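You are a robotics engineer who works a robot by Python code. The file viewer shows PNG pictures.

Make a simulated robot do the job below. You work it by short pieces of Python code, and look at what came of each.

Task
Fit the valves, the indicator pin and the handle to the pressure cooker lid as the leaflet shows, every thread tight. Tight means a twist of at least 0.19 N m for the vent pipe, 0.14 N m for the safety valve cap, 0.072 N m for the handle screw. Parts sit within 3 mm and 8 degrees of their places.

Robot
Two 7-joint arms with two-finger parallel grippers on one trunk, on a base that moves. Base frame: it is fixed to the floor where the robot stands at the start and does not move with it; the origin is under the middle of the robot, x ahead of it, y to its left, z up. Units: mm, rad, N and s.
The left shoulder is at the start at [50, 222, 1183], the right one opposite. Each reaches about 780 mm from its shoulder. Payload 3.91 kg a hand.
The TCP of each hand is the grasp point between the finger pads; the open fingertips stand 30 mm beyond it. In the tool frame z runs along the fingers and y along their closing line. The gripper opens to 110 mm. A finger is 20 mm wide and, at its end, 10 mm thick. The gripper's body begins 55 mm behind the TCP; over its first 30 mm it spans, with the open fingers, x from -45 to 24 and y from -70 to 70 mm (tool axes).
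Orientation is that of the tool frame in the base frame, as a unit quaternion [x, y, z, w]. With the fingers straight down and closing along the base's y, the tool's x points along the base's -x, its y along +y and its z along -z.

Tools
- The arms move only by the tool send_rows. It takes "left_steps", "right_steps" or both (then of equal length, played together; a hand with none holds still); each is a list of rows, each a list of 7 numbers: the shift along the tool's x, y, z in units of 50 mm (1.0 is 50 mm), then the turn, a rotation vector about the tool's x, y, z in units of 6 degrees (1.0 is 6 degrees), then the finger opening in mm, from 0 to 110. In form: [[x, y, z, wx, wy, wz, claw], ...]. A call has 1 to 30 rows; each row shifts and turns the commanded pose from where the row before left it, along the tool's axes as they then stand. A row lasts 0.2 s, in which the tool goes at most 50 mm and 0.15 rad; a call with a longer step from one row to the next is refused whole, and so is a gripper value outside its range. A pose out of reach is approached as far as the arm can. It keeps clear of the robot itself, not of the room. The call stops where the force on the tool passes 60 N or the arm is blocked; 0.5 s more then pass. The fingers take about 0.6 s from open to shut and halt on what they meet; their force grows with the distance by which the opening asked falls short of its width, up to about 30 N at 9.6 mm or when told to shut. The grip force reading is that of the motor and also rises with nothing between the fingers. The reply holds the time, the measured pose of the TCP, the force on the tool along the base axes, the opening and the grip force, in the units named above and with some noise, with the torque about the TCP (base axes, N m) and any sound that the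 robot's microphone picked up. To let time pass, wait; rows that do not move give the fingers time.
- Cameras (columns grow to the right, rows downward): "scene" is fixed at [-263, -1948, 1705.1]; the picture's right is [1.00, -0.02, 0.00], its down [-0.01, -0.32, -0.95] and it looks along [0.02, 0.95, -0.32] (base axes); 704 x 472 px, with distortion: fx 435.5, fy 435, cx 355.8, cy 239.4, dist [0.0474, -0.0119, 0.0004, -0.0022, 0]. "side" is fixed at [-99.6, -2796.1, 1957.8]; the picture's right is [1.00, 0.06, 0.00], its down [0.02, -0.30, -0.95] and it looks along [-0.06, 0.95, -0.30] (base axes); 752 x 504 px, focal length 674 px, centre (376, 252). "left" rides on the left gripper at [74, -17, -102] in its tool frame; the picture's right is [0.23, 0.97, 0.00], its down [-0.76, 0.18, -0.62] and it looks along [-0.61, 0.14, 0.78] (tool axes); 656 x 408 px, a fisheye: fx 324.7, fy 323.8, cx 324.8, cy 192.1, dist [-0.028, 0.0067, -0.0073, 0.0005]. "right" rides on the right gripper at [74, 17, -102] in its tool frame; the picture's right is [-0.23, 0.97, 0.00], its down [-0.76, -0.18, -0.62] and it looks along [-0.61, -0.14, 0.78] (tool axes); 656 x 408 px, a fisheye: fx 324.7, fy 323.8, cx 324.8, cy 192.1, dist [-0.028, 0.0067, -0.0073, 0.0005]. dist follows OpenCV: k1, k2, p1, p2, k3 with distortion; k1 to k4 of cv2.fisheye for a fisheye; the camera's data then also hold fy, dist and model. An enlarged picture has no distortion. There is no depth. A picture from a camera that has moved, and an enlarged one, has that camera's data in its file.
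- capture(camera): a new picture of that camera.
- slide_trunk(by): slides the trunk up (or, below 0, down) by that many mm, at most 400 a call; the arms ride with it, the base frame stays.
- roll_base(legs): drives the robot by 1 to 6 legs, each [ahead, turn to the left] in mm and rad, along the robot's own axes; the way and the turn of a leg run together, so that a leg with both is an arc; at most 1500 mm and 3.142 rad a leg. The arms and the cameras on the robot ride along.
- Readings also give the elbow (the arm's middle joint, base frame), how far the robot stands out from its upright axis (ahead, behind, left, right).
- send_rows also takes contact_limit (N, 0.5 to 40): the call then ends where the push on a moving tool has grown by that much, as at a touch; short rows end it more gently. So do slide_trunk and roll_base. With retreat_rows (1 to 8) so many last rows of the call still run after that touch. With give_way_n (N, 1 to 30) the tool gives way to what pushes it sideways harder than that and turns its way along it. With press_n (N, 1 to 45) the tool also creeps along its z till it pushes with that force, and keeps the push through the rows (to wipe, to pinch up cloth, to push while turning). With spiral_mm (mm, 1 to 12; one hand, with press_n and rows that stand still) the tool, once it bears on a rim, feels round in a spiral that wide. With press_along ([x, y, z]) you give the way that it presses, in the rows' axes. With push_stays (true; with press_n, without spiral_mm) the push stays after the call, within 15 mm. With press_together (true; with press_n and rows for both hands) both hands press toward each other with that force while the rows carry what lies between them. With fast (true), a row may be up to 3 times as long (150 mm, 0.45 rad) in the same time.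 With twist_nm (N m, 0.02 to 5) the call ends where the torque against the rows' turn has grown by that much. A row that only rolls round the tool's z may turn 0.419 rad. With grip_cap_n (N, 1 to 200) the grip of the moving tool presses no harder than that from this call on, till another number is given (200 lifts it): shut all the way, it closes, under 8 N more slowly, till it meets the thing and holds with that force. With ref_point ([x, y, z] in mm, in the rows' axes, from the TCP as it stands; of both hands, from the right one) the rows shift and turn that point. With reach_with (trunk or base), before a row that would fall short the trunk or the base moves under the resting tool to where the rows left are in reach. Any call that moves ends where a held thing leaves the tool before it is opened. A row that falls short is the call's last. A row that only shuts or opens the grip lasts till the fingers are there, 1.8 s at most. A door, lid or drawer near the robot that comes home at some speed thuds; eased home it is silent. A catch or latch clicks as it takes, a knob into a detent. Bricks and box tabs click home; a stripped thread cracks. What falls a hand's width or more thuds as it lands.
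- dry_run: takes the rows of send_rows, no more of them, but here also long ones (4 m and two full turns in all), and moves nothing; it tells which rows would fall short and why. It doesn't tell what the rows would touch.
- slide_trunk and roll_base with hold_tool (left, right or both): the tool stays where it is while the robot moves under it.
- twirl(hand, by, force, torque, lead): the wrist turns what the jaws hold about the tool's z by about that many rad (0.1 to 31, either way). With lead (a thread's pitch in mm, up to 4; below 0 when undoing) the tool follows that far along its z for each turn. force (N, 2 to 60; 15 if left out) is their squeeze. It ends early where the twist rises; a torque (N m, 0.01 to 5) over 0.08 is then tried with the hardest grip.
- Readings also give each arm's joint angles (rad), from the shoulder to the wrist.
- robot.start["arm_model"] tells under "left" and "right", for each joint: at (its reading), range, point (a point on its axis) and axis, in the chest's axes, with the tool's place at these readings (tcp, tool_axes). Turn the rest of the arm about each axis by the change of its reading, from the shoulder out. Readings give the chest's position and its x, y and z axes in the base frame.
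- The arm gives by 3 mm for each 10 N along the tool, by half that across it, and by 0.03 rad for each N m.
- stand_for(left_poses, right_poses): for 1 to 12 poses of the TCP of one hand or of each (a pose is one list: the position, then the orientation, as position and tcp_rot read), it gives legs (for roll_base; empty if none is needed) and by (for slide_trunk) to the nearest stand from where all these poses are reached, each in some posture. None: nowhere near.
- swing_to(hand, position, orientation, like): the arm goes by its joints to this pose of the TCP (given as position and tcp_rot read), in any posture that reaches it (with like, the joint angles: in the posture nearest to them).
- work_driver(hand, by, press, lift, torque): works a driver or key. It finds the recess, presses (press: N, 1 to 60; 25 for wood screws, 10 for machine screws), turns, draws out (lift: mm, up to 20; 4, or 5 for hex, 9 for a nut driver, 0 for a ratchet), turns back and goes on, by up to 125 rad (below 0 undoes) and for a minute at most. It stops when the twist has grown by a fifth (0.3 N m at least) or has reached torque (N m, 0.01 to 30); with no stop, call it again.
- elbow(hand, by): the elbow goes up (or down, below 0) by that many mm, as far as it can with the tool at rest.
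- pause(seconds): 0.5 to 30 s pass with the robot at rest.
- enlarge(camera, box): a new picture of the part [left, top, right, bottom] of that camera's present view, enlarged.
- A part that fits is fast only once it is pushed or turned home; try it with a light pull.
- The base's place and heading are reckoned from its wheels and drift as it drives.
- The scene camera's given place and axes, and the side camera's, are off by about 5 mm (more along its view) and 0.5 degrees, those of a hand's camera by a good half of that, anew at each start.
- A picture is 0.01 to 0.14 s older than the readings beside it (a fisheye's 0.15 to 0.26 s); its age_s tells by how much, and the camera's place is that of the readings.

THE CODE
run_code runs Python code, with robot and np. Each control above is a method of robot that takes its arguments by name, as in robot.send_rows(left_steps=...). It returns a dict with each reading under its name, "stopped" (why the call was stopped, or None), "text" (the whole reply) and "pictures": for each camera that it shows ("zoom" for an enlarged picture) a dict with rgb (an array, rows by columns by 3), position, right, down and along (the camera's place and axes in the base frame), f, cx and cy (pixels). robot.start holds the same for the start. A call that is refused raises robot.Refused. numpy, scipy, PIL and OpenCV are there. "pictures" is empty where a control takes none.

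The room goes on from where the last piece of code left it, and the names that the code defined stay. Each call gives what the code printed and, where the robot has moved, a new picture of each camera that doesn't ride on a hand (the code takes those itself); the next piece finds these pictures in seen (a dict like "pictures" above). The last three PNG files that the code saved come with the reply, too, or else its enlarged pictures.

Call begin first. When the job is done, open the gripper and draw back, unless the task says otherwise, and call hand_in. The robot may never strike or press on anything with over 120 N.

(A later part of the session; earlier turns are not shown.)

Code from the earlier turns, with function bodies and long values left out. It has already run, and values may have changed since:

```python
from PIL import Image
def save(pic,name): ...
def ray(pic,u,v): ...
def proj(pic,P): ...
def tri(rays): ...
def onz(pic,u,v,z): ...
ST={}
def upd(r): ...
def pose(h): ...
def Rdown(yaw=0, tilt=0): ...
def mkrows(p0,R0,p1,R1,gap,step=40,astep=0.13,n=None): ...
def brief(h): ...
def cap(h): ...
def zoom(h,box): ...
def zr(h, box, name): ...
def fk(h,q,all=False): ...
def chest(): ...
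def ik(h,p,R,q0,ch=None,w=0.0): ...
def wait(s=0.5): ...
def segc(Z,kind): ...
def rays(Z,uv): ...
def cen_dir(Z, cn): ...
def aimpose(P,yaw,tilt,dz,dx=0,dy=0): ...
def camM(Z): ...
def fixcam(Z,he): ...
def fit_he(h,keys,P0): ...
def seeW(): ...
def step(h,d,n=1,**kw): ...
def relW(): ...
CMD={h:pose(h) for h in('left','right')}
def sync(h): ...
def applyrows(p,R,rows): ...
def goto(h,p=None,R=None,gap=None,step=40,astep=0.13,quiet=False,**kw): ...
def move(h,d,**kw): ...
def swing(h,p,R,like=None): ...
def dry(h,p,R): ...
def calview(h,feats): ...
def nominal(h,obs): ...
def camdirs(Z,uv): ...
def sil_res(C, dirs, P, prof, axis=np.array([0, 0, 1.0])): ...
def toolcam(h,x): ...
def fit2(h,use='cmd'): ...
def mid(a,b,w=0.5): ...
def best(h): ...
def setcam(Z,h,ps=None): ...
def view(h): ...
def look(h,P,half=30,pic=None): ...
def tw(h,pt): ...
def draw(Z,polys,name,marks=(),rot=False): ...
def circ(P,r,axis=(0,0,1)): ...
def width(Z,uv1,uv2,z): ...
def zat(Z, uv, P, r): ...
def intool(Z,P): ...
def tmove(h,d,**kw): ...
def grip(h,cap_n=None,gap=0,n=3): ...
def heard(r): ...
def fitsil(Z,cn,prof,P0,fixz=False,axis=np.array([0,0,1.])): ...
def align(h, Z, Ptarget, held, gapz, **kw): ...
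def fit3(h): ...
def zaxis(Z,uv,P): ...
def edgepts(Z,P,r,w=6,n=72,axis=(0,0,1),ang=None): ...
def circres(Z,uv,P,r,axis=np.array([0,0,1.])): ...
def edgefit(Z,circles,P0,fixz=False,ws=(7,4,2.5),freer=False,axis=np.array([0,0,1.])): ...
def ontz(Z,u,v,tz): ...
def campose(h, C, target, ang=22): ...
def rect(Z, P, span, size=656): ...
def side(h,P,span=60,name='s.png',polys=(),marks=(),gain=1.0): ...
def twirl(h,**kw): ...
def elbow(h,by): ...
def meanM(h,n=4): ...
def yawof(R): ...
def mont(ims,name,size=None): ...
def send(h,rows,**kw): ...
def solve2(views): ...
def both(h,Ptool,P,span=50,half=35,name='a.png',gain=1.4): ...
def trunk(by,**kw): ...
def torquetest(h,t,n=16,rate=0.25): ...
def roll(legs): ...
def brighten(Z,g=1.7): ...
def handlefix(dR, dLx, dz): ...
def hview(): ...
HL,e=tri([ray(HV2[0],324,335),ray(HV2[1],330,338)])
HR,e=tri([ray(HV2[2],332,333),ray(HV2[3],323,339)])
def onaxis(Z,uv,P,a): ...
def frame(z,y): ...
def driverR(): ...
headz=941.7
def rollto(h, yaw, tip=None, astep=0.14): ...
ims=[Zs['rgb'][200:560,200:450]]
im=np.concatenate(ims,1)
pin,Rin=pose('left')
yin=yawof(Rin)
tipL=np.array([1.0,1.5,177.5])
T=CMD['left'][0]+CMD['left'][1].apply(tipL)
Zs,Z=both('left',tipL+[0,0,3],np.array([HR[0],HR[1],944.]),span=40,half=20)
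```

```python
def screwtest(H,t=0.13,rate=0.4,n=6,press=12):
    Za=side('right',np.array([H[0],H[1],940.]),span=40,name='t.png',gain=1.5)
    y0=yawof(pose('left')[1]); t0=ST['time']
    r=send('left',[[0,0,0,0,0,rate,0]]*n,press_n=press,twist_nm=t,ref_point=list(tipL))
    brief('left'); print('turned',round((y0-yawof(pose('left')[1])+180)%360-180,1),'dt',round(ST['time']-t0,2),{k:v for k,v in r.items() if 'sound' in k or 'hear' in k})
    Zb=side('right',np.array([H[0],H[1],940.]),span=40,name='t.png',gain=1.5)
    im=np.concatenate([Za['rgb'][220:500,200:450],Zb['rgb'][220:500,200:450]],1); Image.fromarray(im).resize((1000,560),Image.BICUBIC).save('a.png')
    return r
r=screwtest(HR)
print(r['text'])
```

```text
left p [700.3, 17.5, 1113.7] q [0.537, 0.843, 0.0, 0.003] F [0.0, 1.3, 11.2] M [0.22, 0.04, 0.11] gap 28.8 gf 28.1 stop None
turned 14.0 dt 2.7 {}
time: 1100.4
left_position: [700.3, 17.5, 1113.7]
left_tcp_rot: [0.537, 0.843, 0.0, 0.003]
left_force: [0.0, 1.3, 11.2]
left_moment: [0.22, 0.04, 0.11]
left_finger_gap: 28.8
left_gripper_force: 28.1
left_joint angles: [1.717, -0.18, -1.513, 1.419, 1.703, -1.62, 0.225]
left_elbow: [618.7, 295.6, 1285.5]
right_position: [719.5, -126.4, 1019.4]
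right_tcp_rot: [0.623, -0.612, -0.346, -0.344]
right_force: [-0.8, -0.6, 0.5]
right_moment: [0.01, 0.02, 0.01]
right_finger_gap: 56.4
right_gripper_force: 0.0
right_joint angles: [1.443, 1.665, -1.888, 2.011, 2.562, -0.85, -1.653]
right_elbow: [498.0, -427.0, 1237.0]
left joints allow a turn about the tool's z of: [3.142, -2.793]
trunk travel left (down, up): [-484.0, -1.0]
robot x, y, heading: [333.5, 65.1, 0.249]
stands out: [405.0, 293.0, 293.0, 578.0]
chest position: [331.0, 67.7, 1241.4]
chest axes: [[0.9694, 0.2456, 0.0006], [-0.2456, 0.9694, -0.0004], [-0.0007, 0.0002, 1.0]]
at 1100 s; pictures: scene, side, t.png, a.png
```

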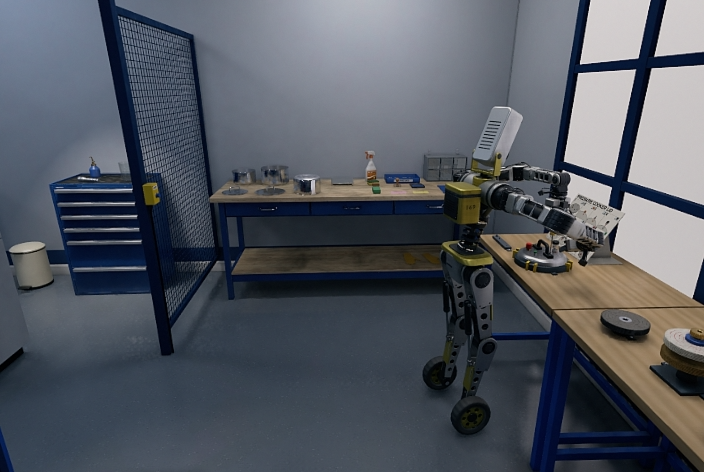

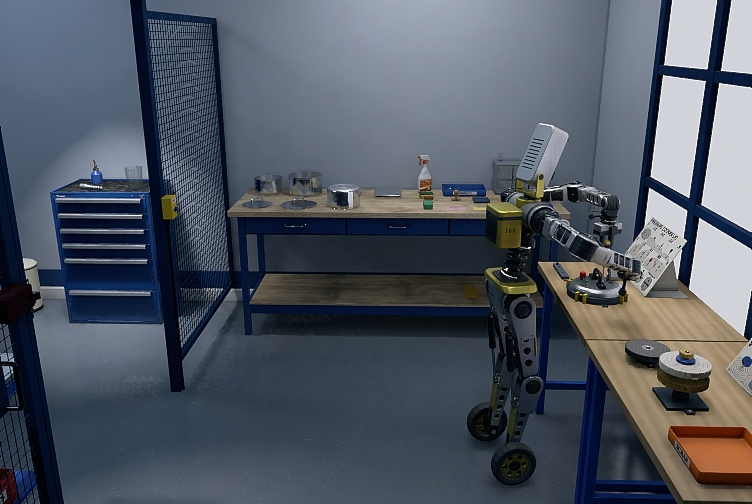

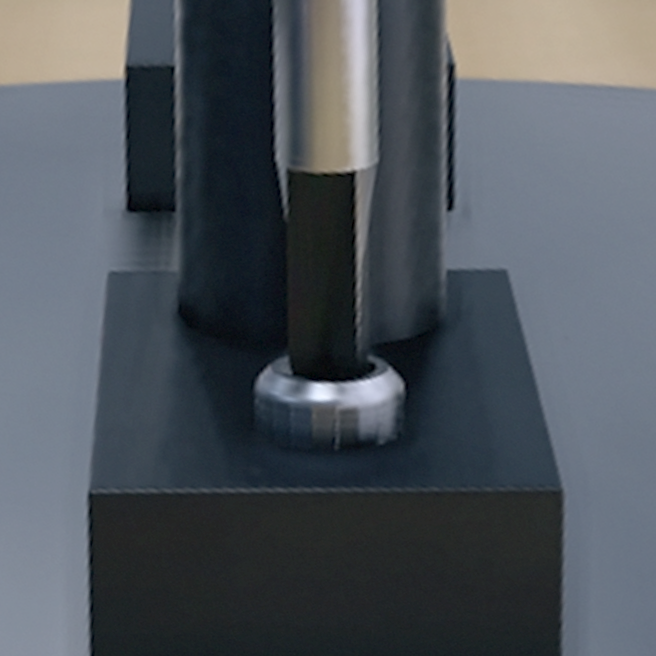

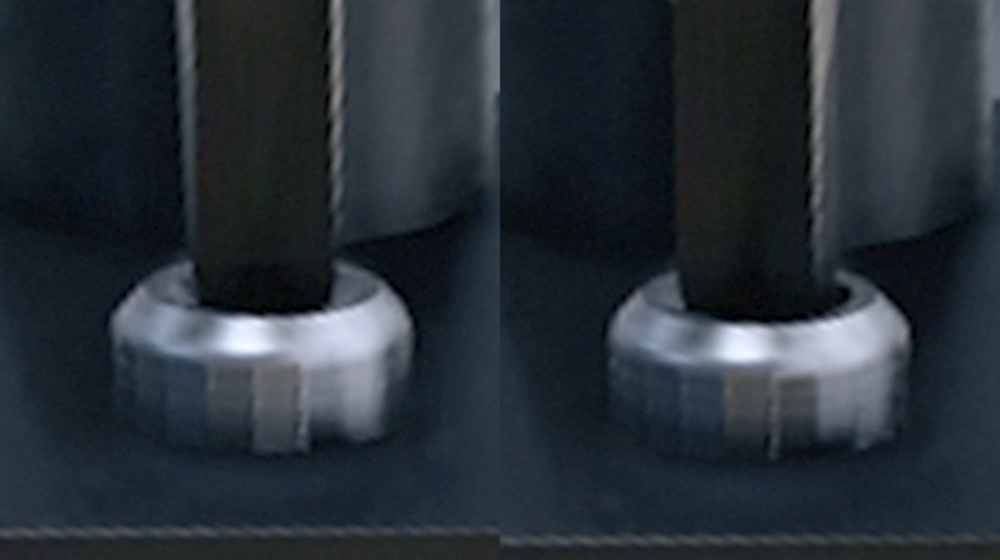

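```python
print(meanM('left',3))
r=screwtest(HR,t=0.12)
```

```text
(array([-0.37,  1.17, 10.53]), array([0.18, 0.03, 0.05]))
left p [699.4, 17.1, 1112.5] q [0.64, 0.768, 0.003, 0.003] F [1.0, 0.0, 12.1] M [0.14, -0.02, 0.11] gap 28.8 gf 28.2 stop None
turned 14.5 dt 2.5 {}
at 1104 s; pictures: scene, side, t.png, a.png
```

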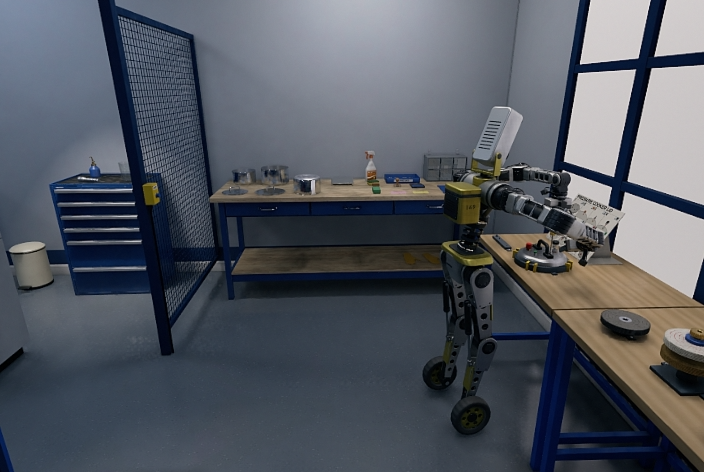

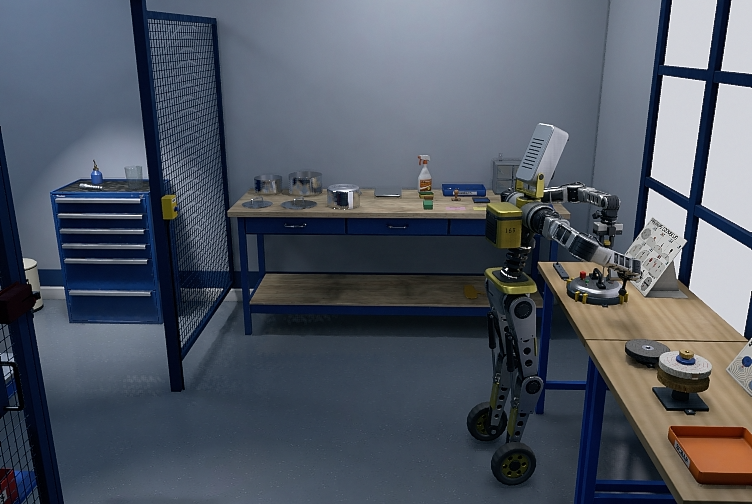

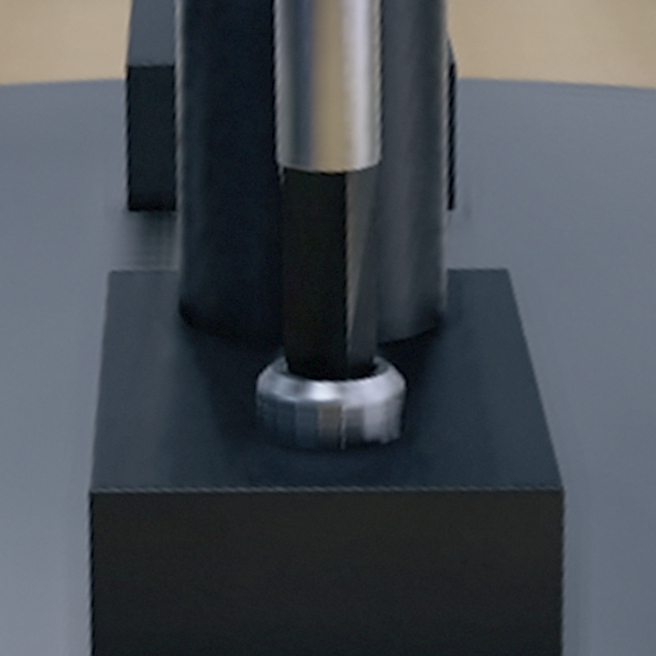

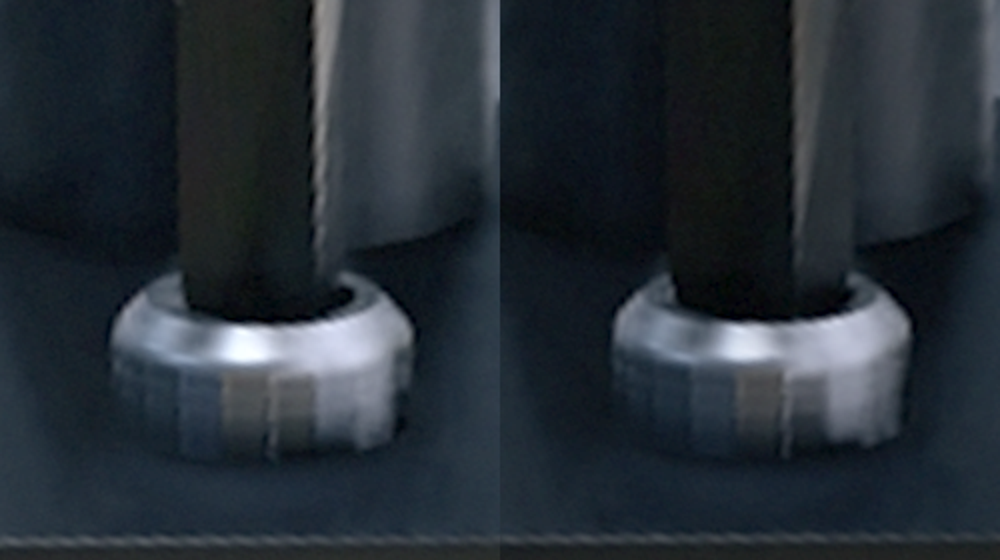

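```python
def probe(t,n=4,rate=0.4):
    r=send('left',[[0,0,0,0,0,-0.2,0]]+[[0]*7]*3,press_n=12,ref_point=list(tipL))
    m0=meanM('left',3)[1][2]
    y0=yawof(pose('left')[1])
    r=send('left',[[0,0,0,0,0,rate,0]]*n,press_n=12,twist_nm=t,ref_point=list(tipL))
    print('t',t,'base',round(m0,3),'turned',round((y0-yawof(pose('left')[1])+180)%360-180,1),'end M',ST['left_moment'][2],'z',ST['left_position'][2],r['stopped'],[l for l in r['text'].split('\n') if any(w in l for w in('sound','heard','crack','micro'))])
    return r
for t in (0.09,0.11,0.13):
    r=probe(t)
    if not r['stopped']: break
```

```text
t 0.09 base -0.02 turned 3.2 end M 0.0 z 1113.1 stopped in row 3 (left hand): the torque grew by the amount asked; the commanded pose is now the measured one []
t 0.11 base -0.02 turned 4.2 end M -0.03 z 1112.6 stopped in row 4 (left hand): the torque grew by the amount asked; the commanded pose is now the measured one []
t 0.13 base 0.01 turned 4.4 end M -0.03 z 1113.2 stopped in row 4 (left hand): the torque grew by the amount asked; the commanded pose is now the measured one []
at 1116 s; pictures: scene, side
```

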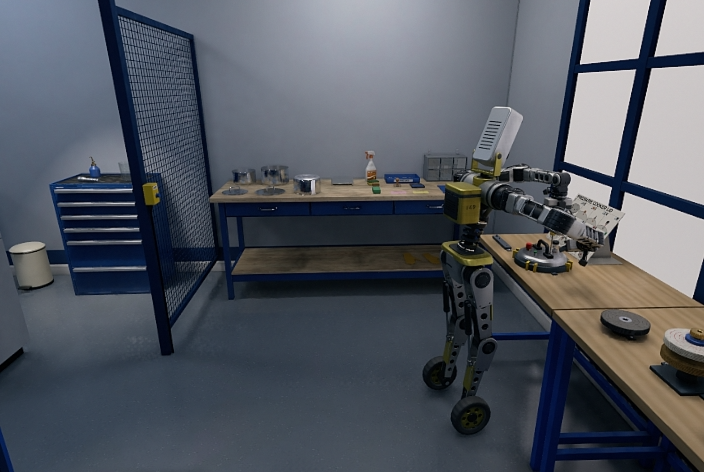

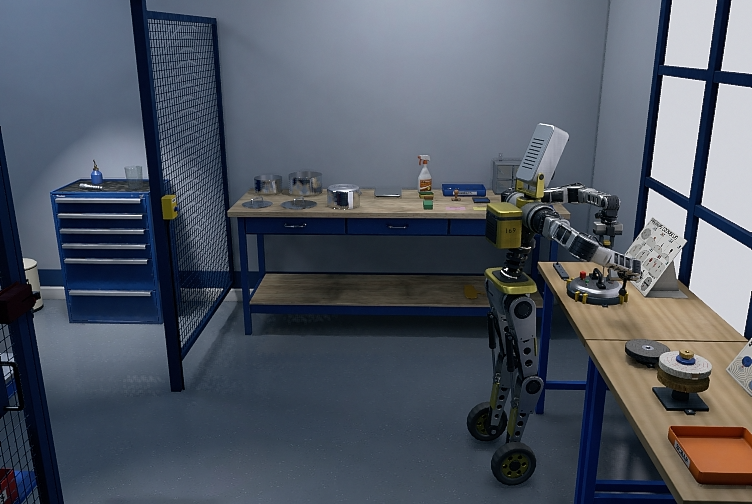

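```python
r=send('left',[[0,0,0,0,0,-0.15,0]],ref_point=list(tipL))
r=move('left',[0,0,8],step=4)
Zs=side('right',np.array([HR[0],HR[1],940.]),span=40,name='b.png',gain=1.5)
r=move('left',[0,0,65],step=20)
R0=Rdown(0)
rollto('left',0)
r=goto('left',np.array([HL[0],HL[1],1010.])-R0.apply(tipL),R0,step=25)
print(ST['left_joint angles'],ST['left_elbow'])
pc,Rc=campose('right',[900,-180,1000],[697,166,945]); print(pc, dry('right',pc,Rc))
```

```text
left p [700.6, 15.5, 1123.2] q [0.689, 0.725, 0.003, 0.001] F [0.5, -0.6, -1.2] M [0.0, 0.02, -0.01] gap 28.8 gf 28.4 stop None
left p [701.6, 16.4, 1189.0] q [0.689, 0.725, 0.003, 0.001] F [-0.6, -0.3, -0.7] M [-0.02, -0.01, 0.0] gap 28.8 gf 29.1 stop None
left p [705.4, 16.1, 1187.4] q [-0.002, 1.0, 0.0, -0.001] F [0.8, 0.4, -0.7] M [0.01, -0.02, 0.03] gap 28.8 gf 29.1 stop None
[1.969, -0.201, -1.518, 1.286, 1.955, -1.651, 1.271] [604.1, 281.3, 1346.2]
left p [698.1, 163.7, 1187.2] q [-0.001, 1.0, 0.0, -0.001] F [0.2, -0.3, -0.9] M [0.01, 0.02, 0.02] gap 28.8 gf 28.4 stop None
[1.934, 0.274, -1.513, 1.676, 1.937, -1.684, 1.185] [573.1, 420.3, 1339.9]
[ 853.69  -63.99 1013.88] every row is in reach
at 1124 s; pictures: scene, side, b.png
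```

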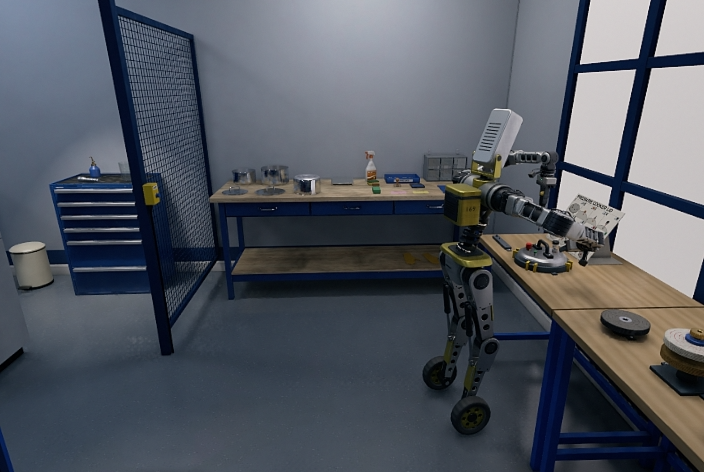

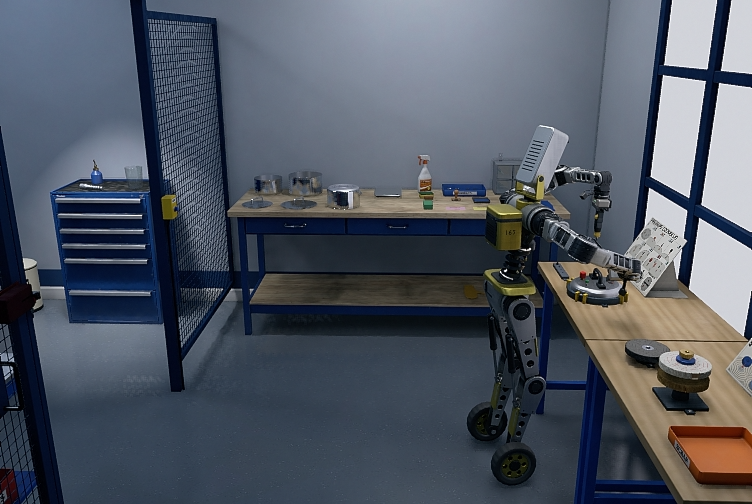

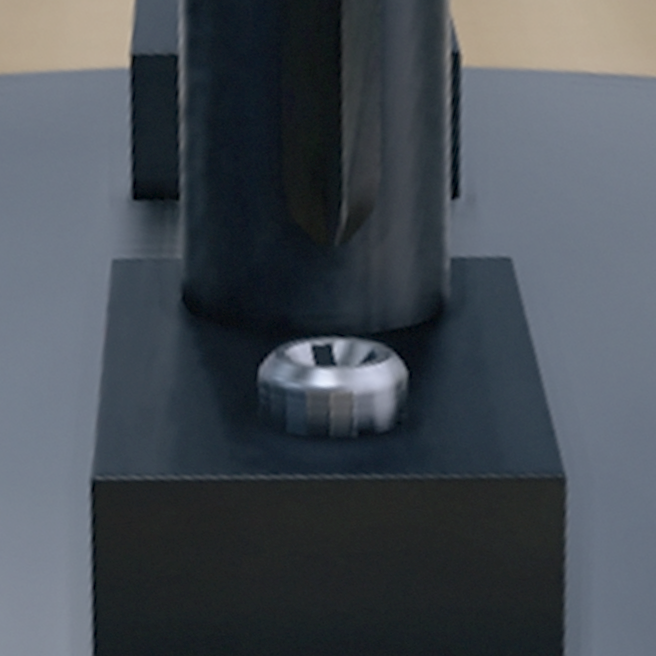

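```python
r=goto('right',pc,Rc,step=25)
pt=np.array([HL[0],HL[1]-0.5,headz+13])-R0.apply(tipL)
r=goto('left',pt+[0,0,20],R0,step=15,contact_limit=3)
r=goto('left',pt,R0,step=10,contact_limit=3)
wait(0.5)
Zs,Z=both('left',tipL+[0,0,6],np.array([HL[0],HL[1],948.]),span=60,half=22)
print(Zs['right'],Z['right'])
```

```text
right p [852.4, -62.6, 1013.3] q [0.751, -0.429, -0.437, -0.248] F [0.4, -0.5, -0.2] M [0.02, -0.01, 0.01] gap 56.4 gf 0.0 stop None
left p [699.1, 164.3, 1153.3] q [-0.002, 1.0, 0.001, -0.001] F [0.9, 0.4, -0.7] M [0.04, -0.01, -0.02] gap 28.8 gf 28.1 stop None
left p [699.2, 164.3, 1133.7] q [-0.001, 1.0, 0.001, 0.0] F [0.0, 0.6, -0.4] M [0.0, 0.01, 0.04] gap 28.8 gf 28.3 stop None
[ 0.86  0.51 -0.  ] [-0.24  0.97 -0.01]
at 1130 s; pictures: scene, side, a.png
```

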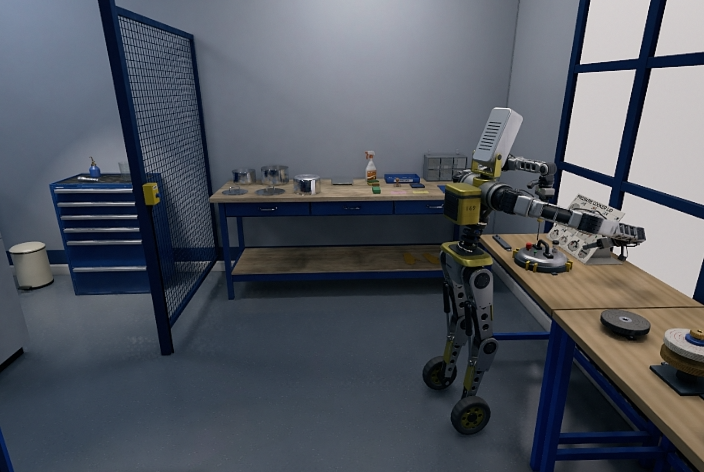

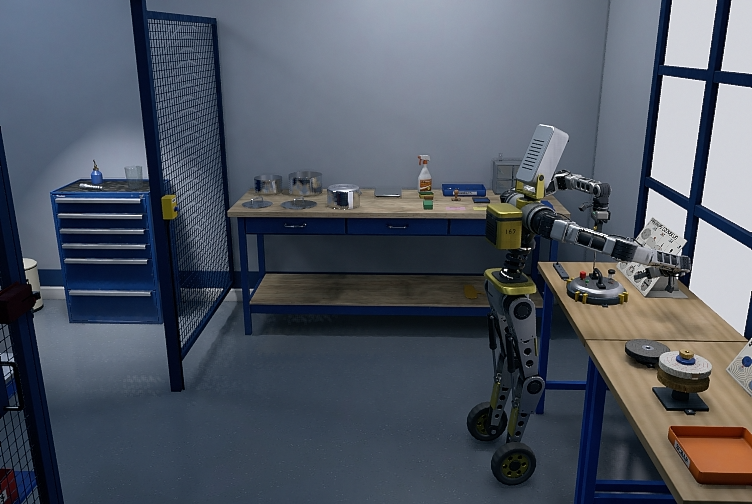

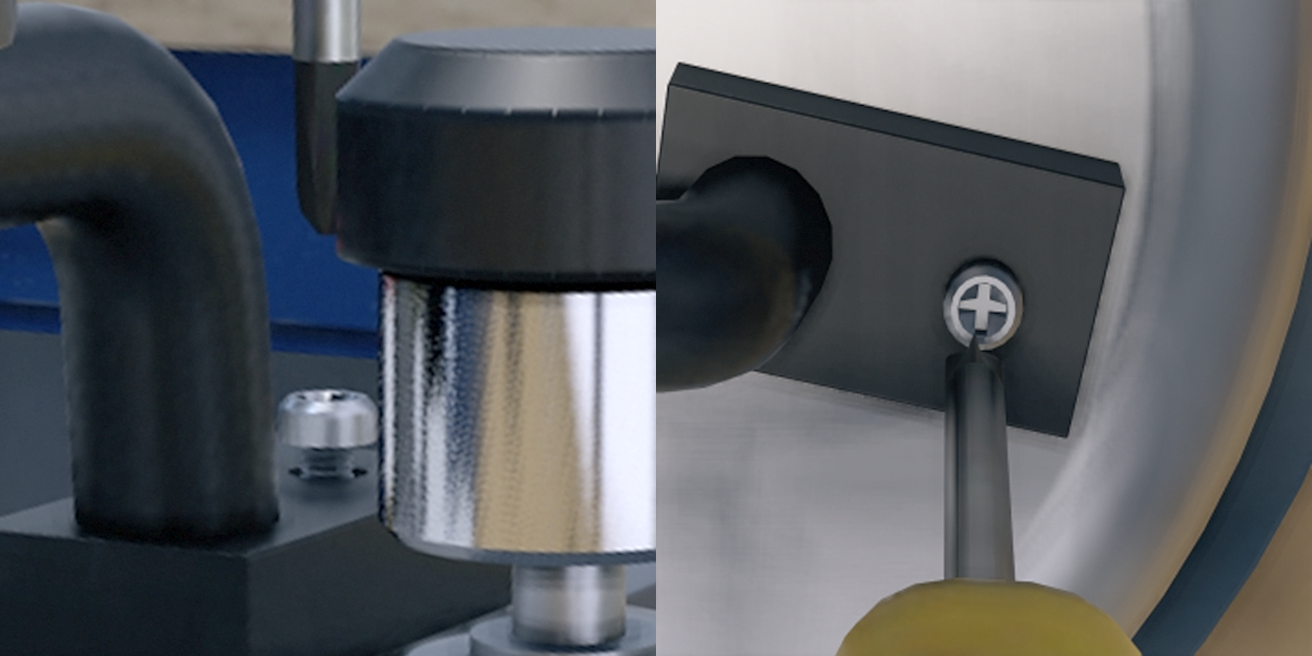

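```python
r=move('left',[-0.6,0.85,-8.5],step=5,contact_limit=3)
wait(0.5)
Zs,Z=both('left',tipL+[0,0,6],np.array([HL[0],HL[1],948.]),span=60,half=22)
print(ST['left_elbow'],ST['left_joint angles'],ST['trunk travel left (down, up)'])
```

```text
left p [698.7, 164.7, 1124.2] q [-0.002, 1.0, 0.001, -0.001] F [-1.0, 0.1, -1.3] M [0.0, 0.02, 0.01] gap 28.8 gf 28.5 stop None
[584.6, 428.9, 1306.3] [1.82, 0.293, -1.59, 1.765, 1.817, -1.58, 1.225] [-476.0, 6.0]
at 1131 s; pictures: scene, side, a.png
```

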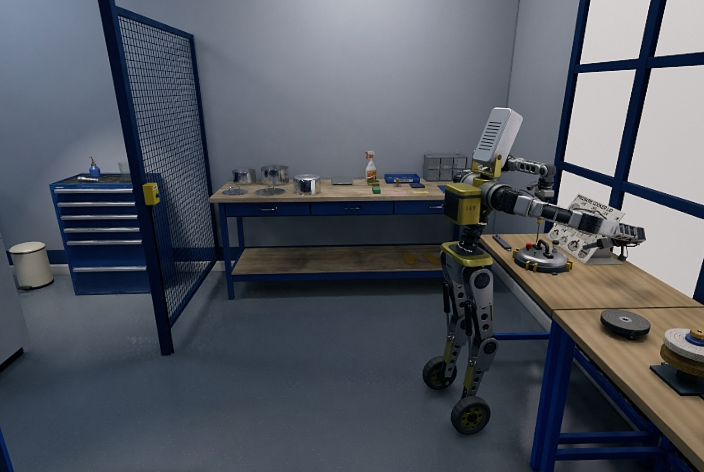

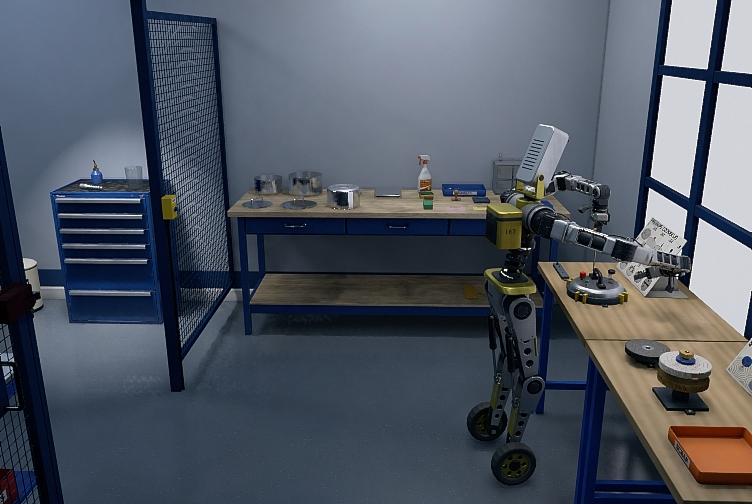

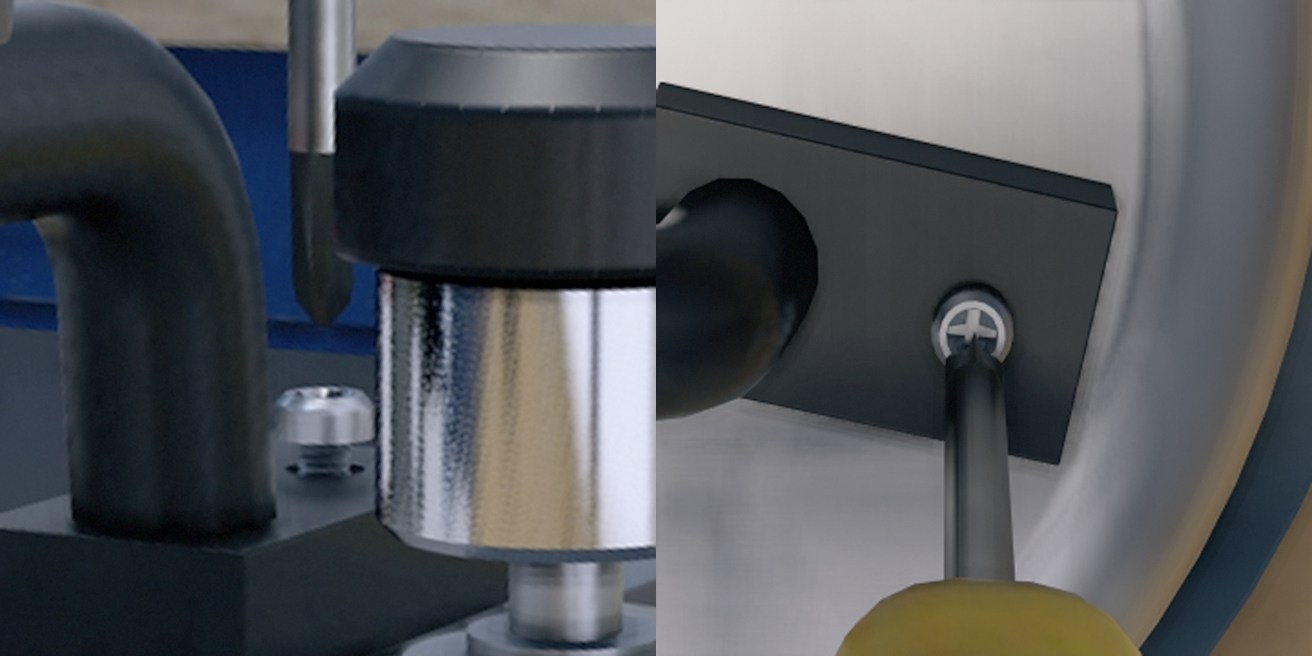

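```python
START_L=CMD['left']
r=upd(robot.work_driver(hand='left',by=30,press=10,lift=4,torque=0.14)); sync('left'); sync('right')
print(r['text'])
Zs,Z=both('left',tipL+[0,0,6],np.array([HL[0],HL[1],948.]),span=60,half=22)
```

```text
time: 1192.8
left_position: [697.7, 166.4, 1119.7]
left_tcp_rot: [0.991, -0.131, -0.005, -0.002]
left_force: [0.1, -0.5, -0.6]
left_moment: [0.0, -0.04, 0.0]
left_finger_gap: 28.8
left_gripper_force: 28.4
left_joint angles: [1.587, 0.274, -1.36, 1.768, 1.635, -1.787, -2.149]
left_elbow: [593.8, 429.6, 1250.5]
right_position: [854.4, -62.5, 1014.2]
right_tcp_rot: [0.751, -0.43, -0.435, -0.247]
right_force: [0.0, 0.4, 0.1]
right_moment: [-0.01, 0.03, 0.01]
right_finger_gap: 56.4
right_gripper_force: 0.1
right_joint angles: [1.349, 0.892, -1.663, 1.061, 2.62, -1.515, -1.881]
right_elbow: [679.6, -299.4, 1194.2]
trunk travel left (down, up): [-482.0, 0.0]
robot x, y, heading: [333.5, 65.1, 0.249]
stands out: [568.0, 293.0, 340.0, 502.0]
chest position: [331.1, 67.1, 1241.8]
chest axes: [[0.9694, 0.2457, 0.0], [-0.2457, 0.9694, 0.0], [0.0, 0.0, 1.0]]
turned: 9.879
at 1193 s; pictures: scene, side, a.png
```

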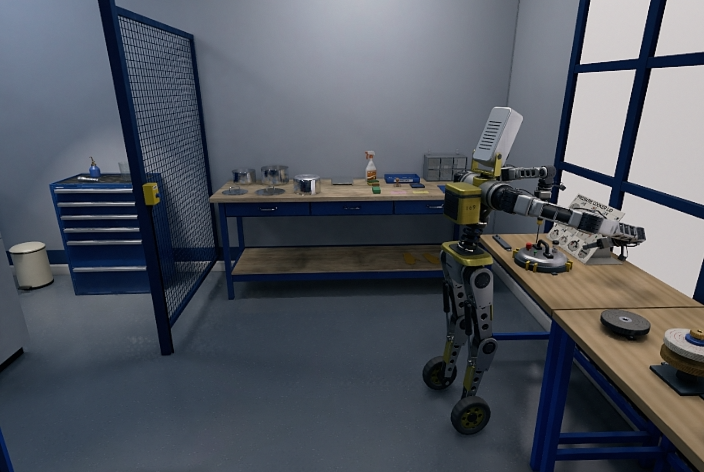

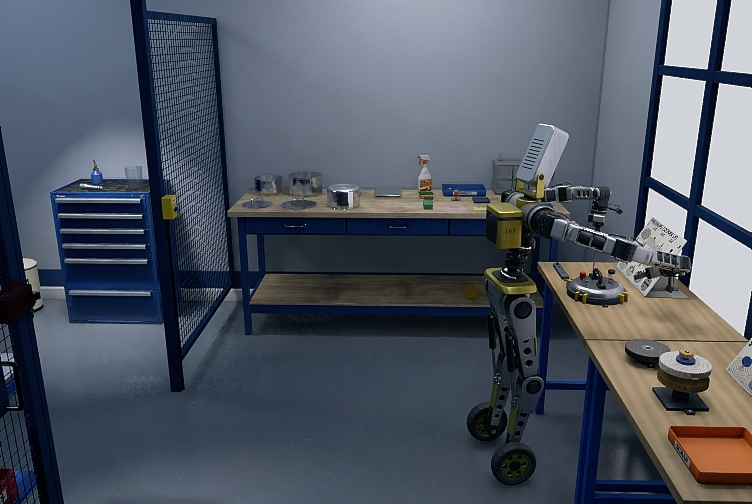

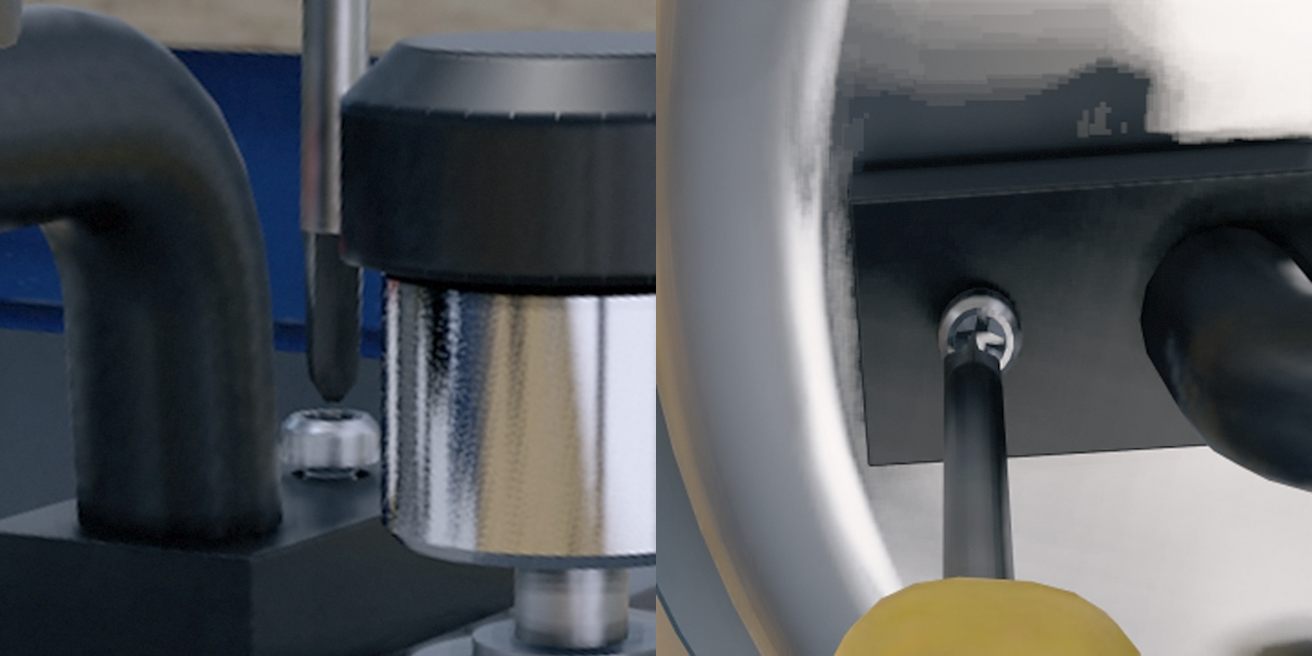

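```python
r=move('left',[0,0,8],step=5)
T=START_L[0]+START_L[1].apply(tipL)+[0,0,2]
rollto('left',0,tip=T)
r=move('left',[0,0,-3.5],step=5,contact_limit=3)
wait(0.5)
Zs,Z=both('left',tipL+[0,0,6],np.array([HL[0],HL[1],948.]),span=60,half=22)
```

```text
left p [697.2, 166.6, 1127.7] q [0.991, -0.131, -0.005, -0.001] F [0.5, 0.0, -0.7] M [0.03, 0.05, -0.01] gap 28.8 gf 29.3 stop None
left p [697.5, 164.7, 1124.6] q [-0.003, 1.0, 0.0, 0.0] F [-0.3, 0.3, -1.3] M [0.03, -0.01, 0.01] gap 28.8 gf 29.1 stop None
[1.789, 0.293, -1.562, 1.773, 1.787, -1.6, 1.243] [583.0, 428.2, 1303.6]
left p [696.3, 162.9, 1121.1] q [-0.002, 1.0, 0.0, 0.002] F [0.1, 0.7, -1.2] M [-0.04, 0.01, -0.04] gap 28.8 gf 28.7 stop None
at 1202 s; pictures: scene, side, a.png
```

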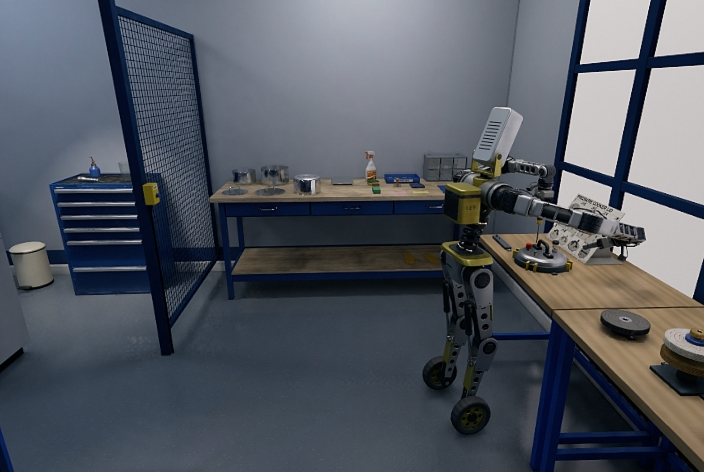

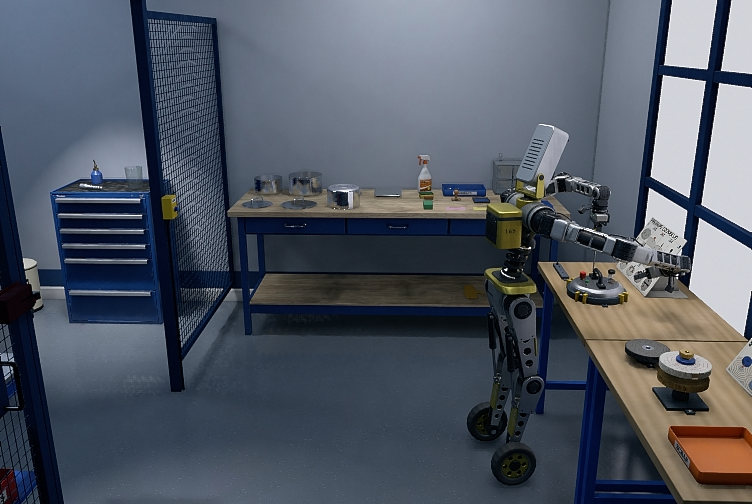

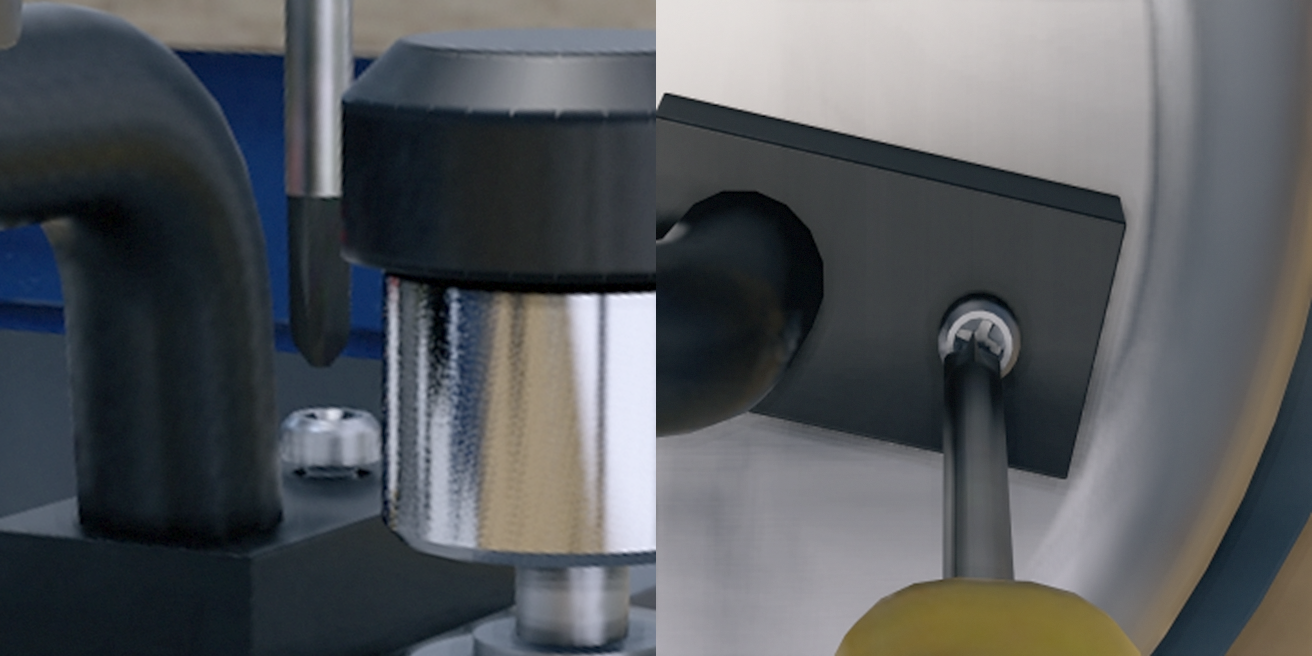

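```python
r=move('left',[0.5,1.0,1.0],step=5)
wait(0.5)
Zs,Z=both('left',tipL+[0,0,6],np.array([HL[0],HL[1],948.]),span=60,half=22,name='b.png')
r=upd(robot.work_driver(hand='left',by=30,press=10,lift=4,torque=0.14)); sync('left'); sync('right')
print(r['text'])
Zs,Z=both('left',tipL+[0,0,6],np.array([HL[0],HL[1],948.]),span=60,half=22)
```

```text
left p [697.7, 164.1, 1122.5] q [-0.002, 1.0, 0.0, 0.002] F [0.4, 0.9, 0.3] M [-0.01, -0.02, 0.02] gap 28.8 gf 28.4 stop None
time: 1258.1
left_position: [697.8, 165.3, 1113.3]
left_tcp_rot: [0.699, 0.715, -0.002, -0.002]
left_force: [0.1, 0.1, 0.4]
left_moment: [0.02, -0.01, 0.0]
left_finger_gap: 28.8
left_gripper_force: 28.7
left_joint angles: [1.655, 0.29, -1.466, 1.777, 1.681, -1.682, -0.302]
left_elbow: [590.8, 429.7, 1267.0]
right_position: [853.6, -63.4, 1021.3]
right_tcp_rot: [0.751, -0.431, -0.435, -0.248]
right_force: [0.4, -0.2, -0.2]
right_moment: [0.04, 0.05, 0.02]
right_finger_gap: 56.4
right_gripper_force: 0.1
right_joint angles: [1.354, 0.899, -1.658, 1.072, 2.616, -1.517, -1.871]
right_elbow: [680.2, -301.4, 1199.5]
trunk travel left (down, up): [-485.0, -3.0]
robot x, y, heading: [333.5, 65.1, 0.249]
stands out: [567.0, 293.0, 341.0, 503.0]
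chest position: [330.6, 66.5, 1243.4]
chest axes: [[0.9694, 0.2456, 0.0001], [-0.2456, 0.9694, 0.0], [-0.0001, 0.0, 1.0]]
turned: 13.806
stopped: the twist has grown
at 1258 s; pictures: scene, side, b.png, a.png
```

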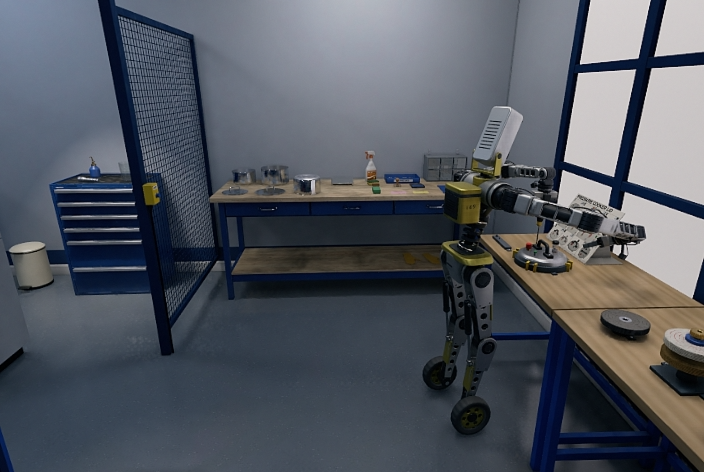

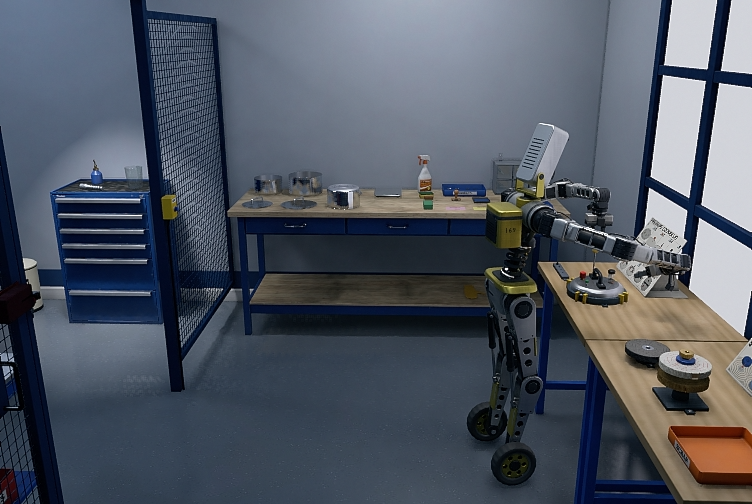

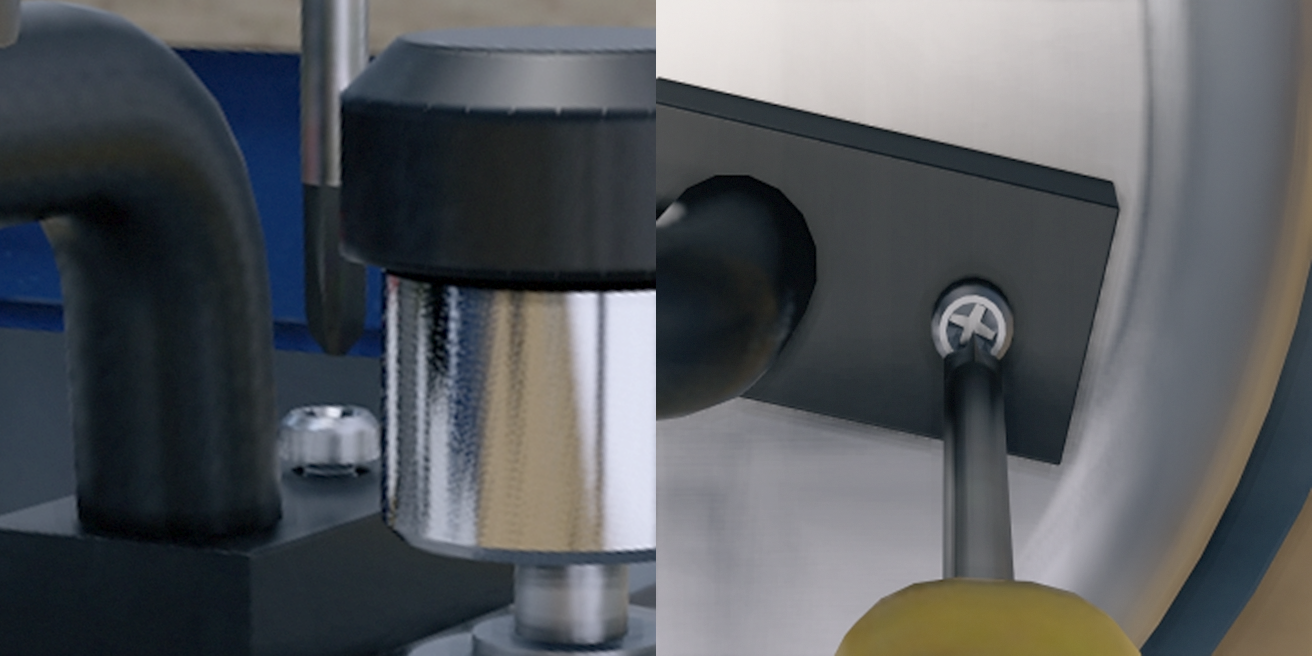

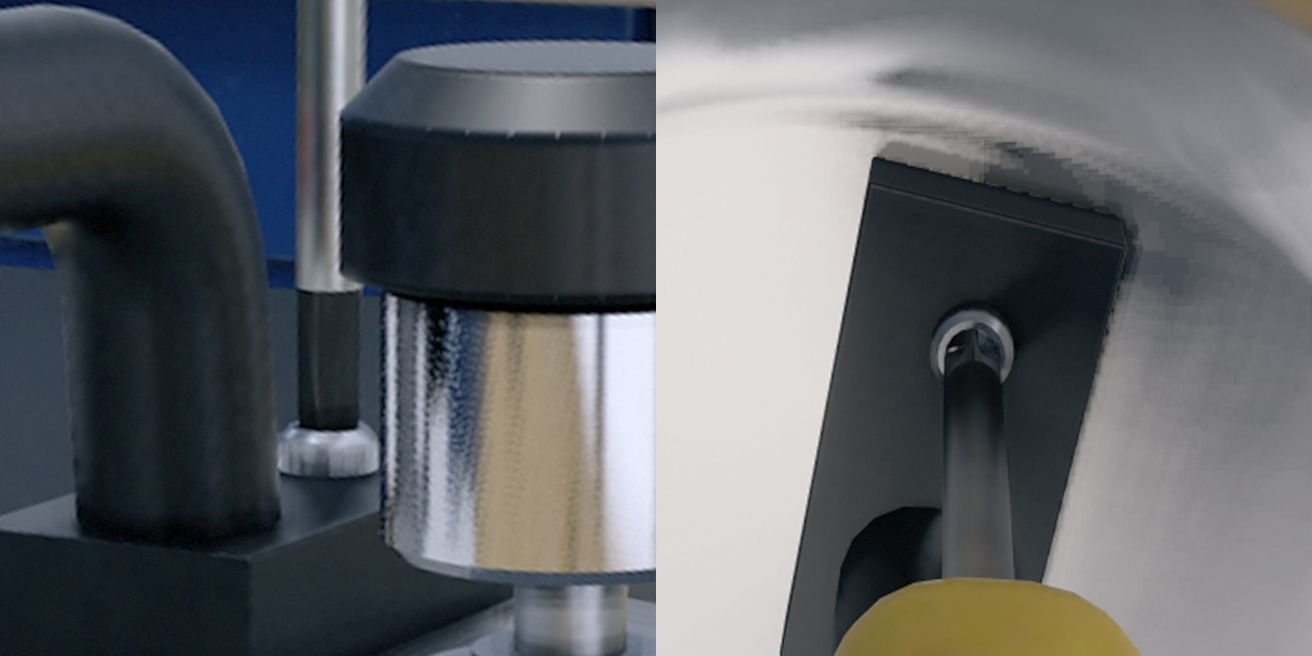

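```python
r=send('left',[[0,0,0,0,0,0,0]]*6,press_n=12); brief('left')
levels=[0.09,0.11,0.13]; k=0
for i in range(6):
    r=probe(levels[k],n=5)
    if r['stopped']:
        k+=1
        if k==3: break
Zs,Z=both('left',tipL+[0,0,6],np.array([HL[0],HL[1],948.]),span=60,half=22)
print(ST['left_joint angles'])
```

```text
left p [697.8, 165.0, 1113.3] q [0.7, 0.714, -0.002, -0.003] F [0.6, -0.2, 10.1] M [0.12, 0.12, -0.01] gap 28.8 gf 28.7 stop None
t 0.09 base -0.003 turned 4.1 end M 0.03 z 1112.6 stopped in row 3 (left hand): the torque grew by the amount asked; the commanded pose is now the measured one []
t 0.11 base 0.01 turned 3.6 end M 0.01 z 1113.1 stopped in row 3 (left hand): the torque grew by the amount asked; the commanded pose is now the measured one []
t 0.13 base 0.017 turned 2.5 end M -0.01 z 1112.3 stopped in row 3 (left hand): the torque grew by the amount asked; the commanded pose is now the measured one []
[1.642, 0.276, -1.454, 1.763, 1.672, -1.705, -0.421]
at 1270 s; pictures: scene, side, a.png
```

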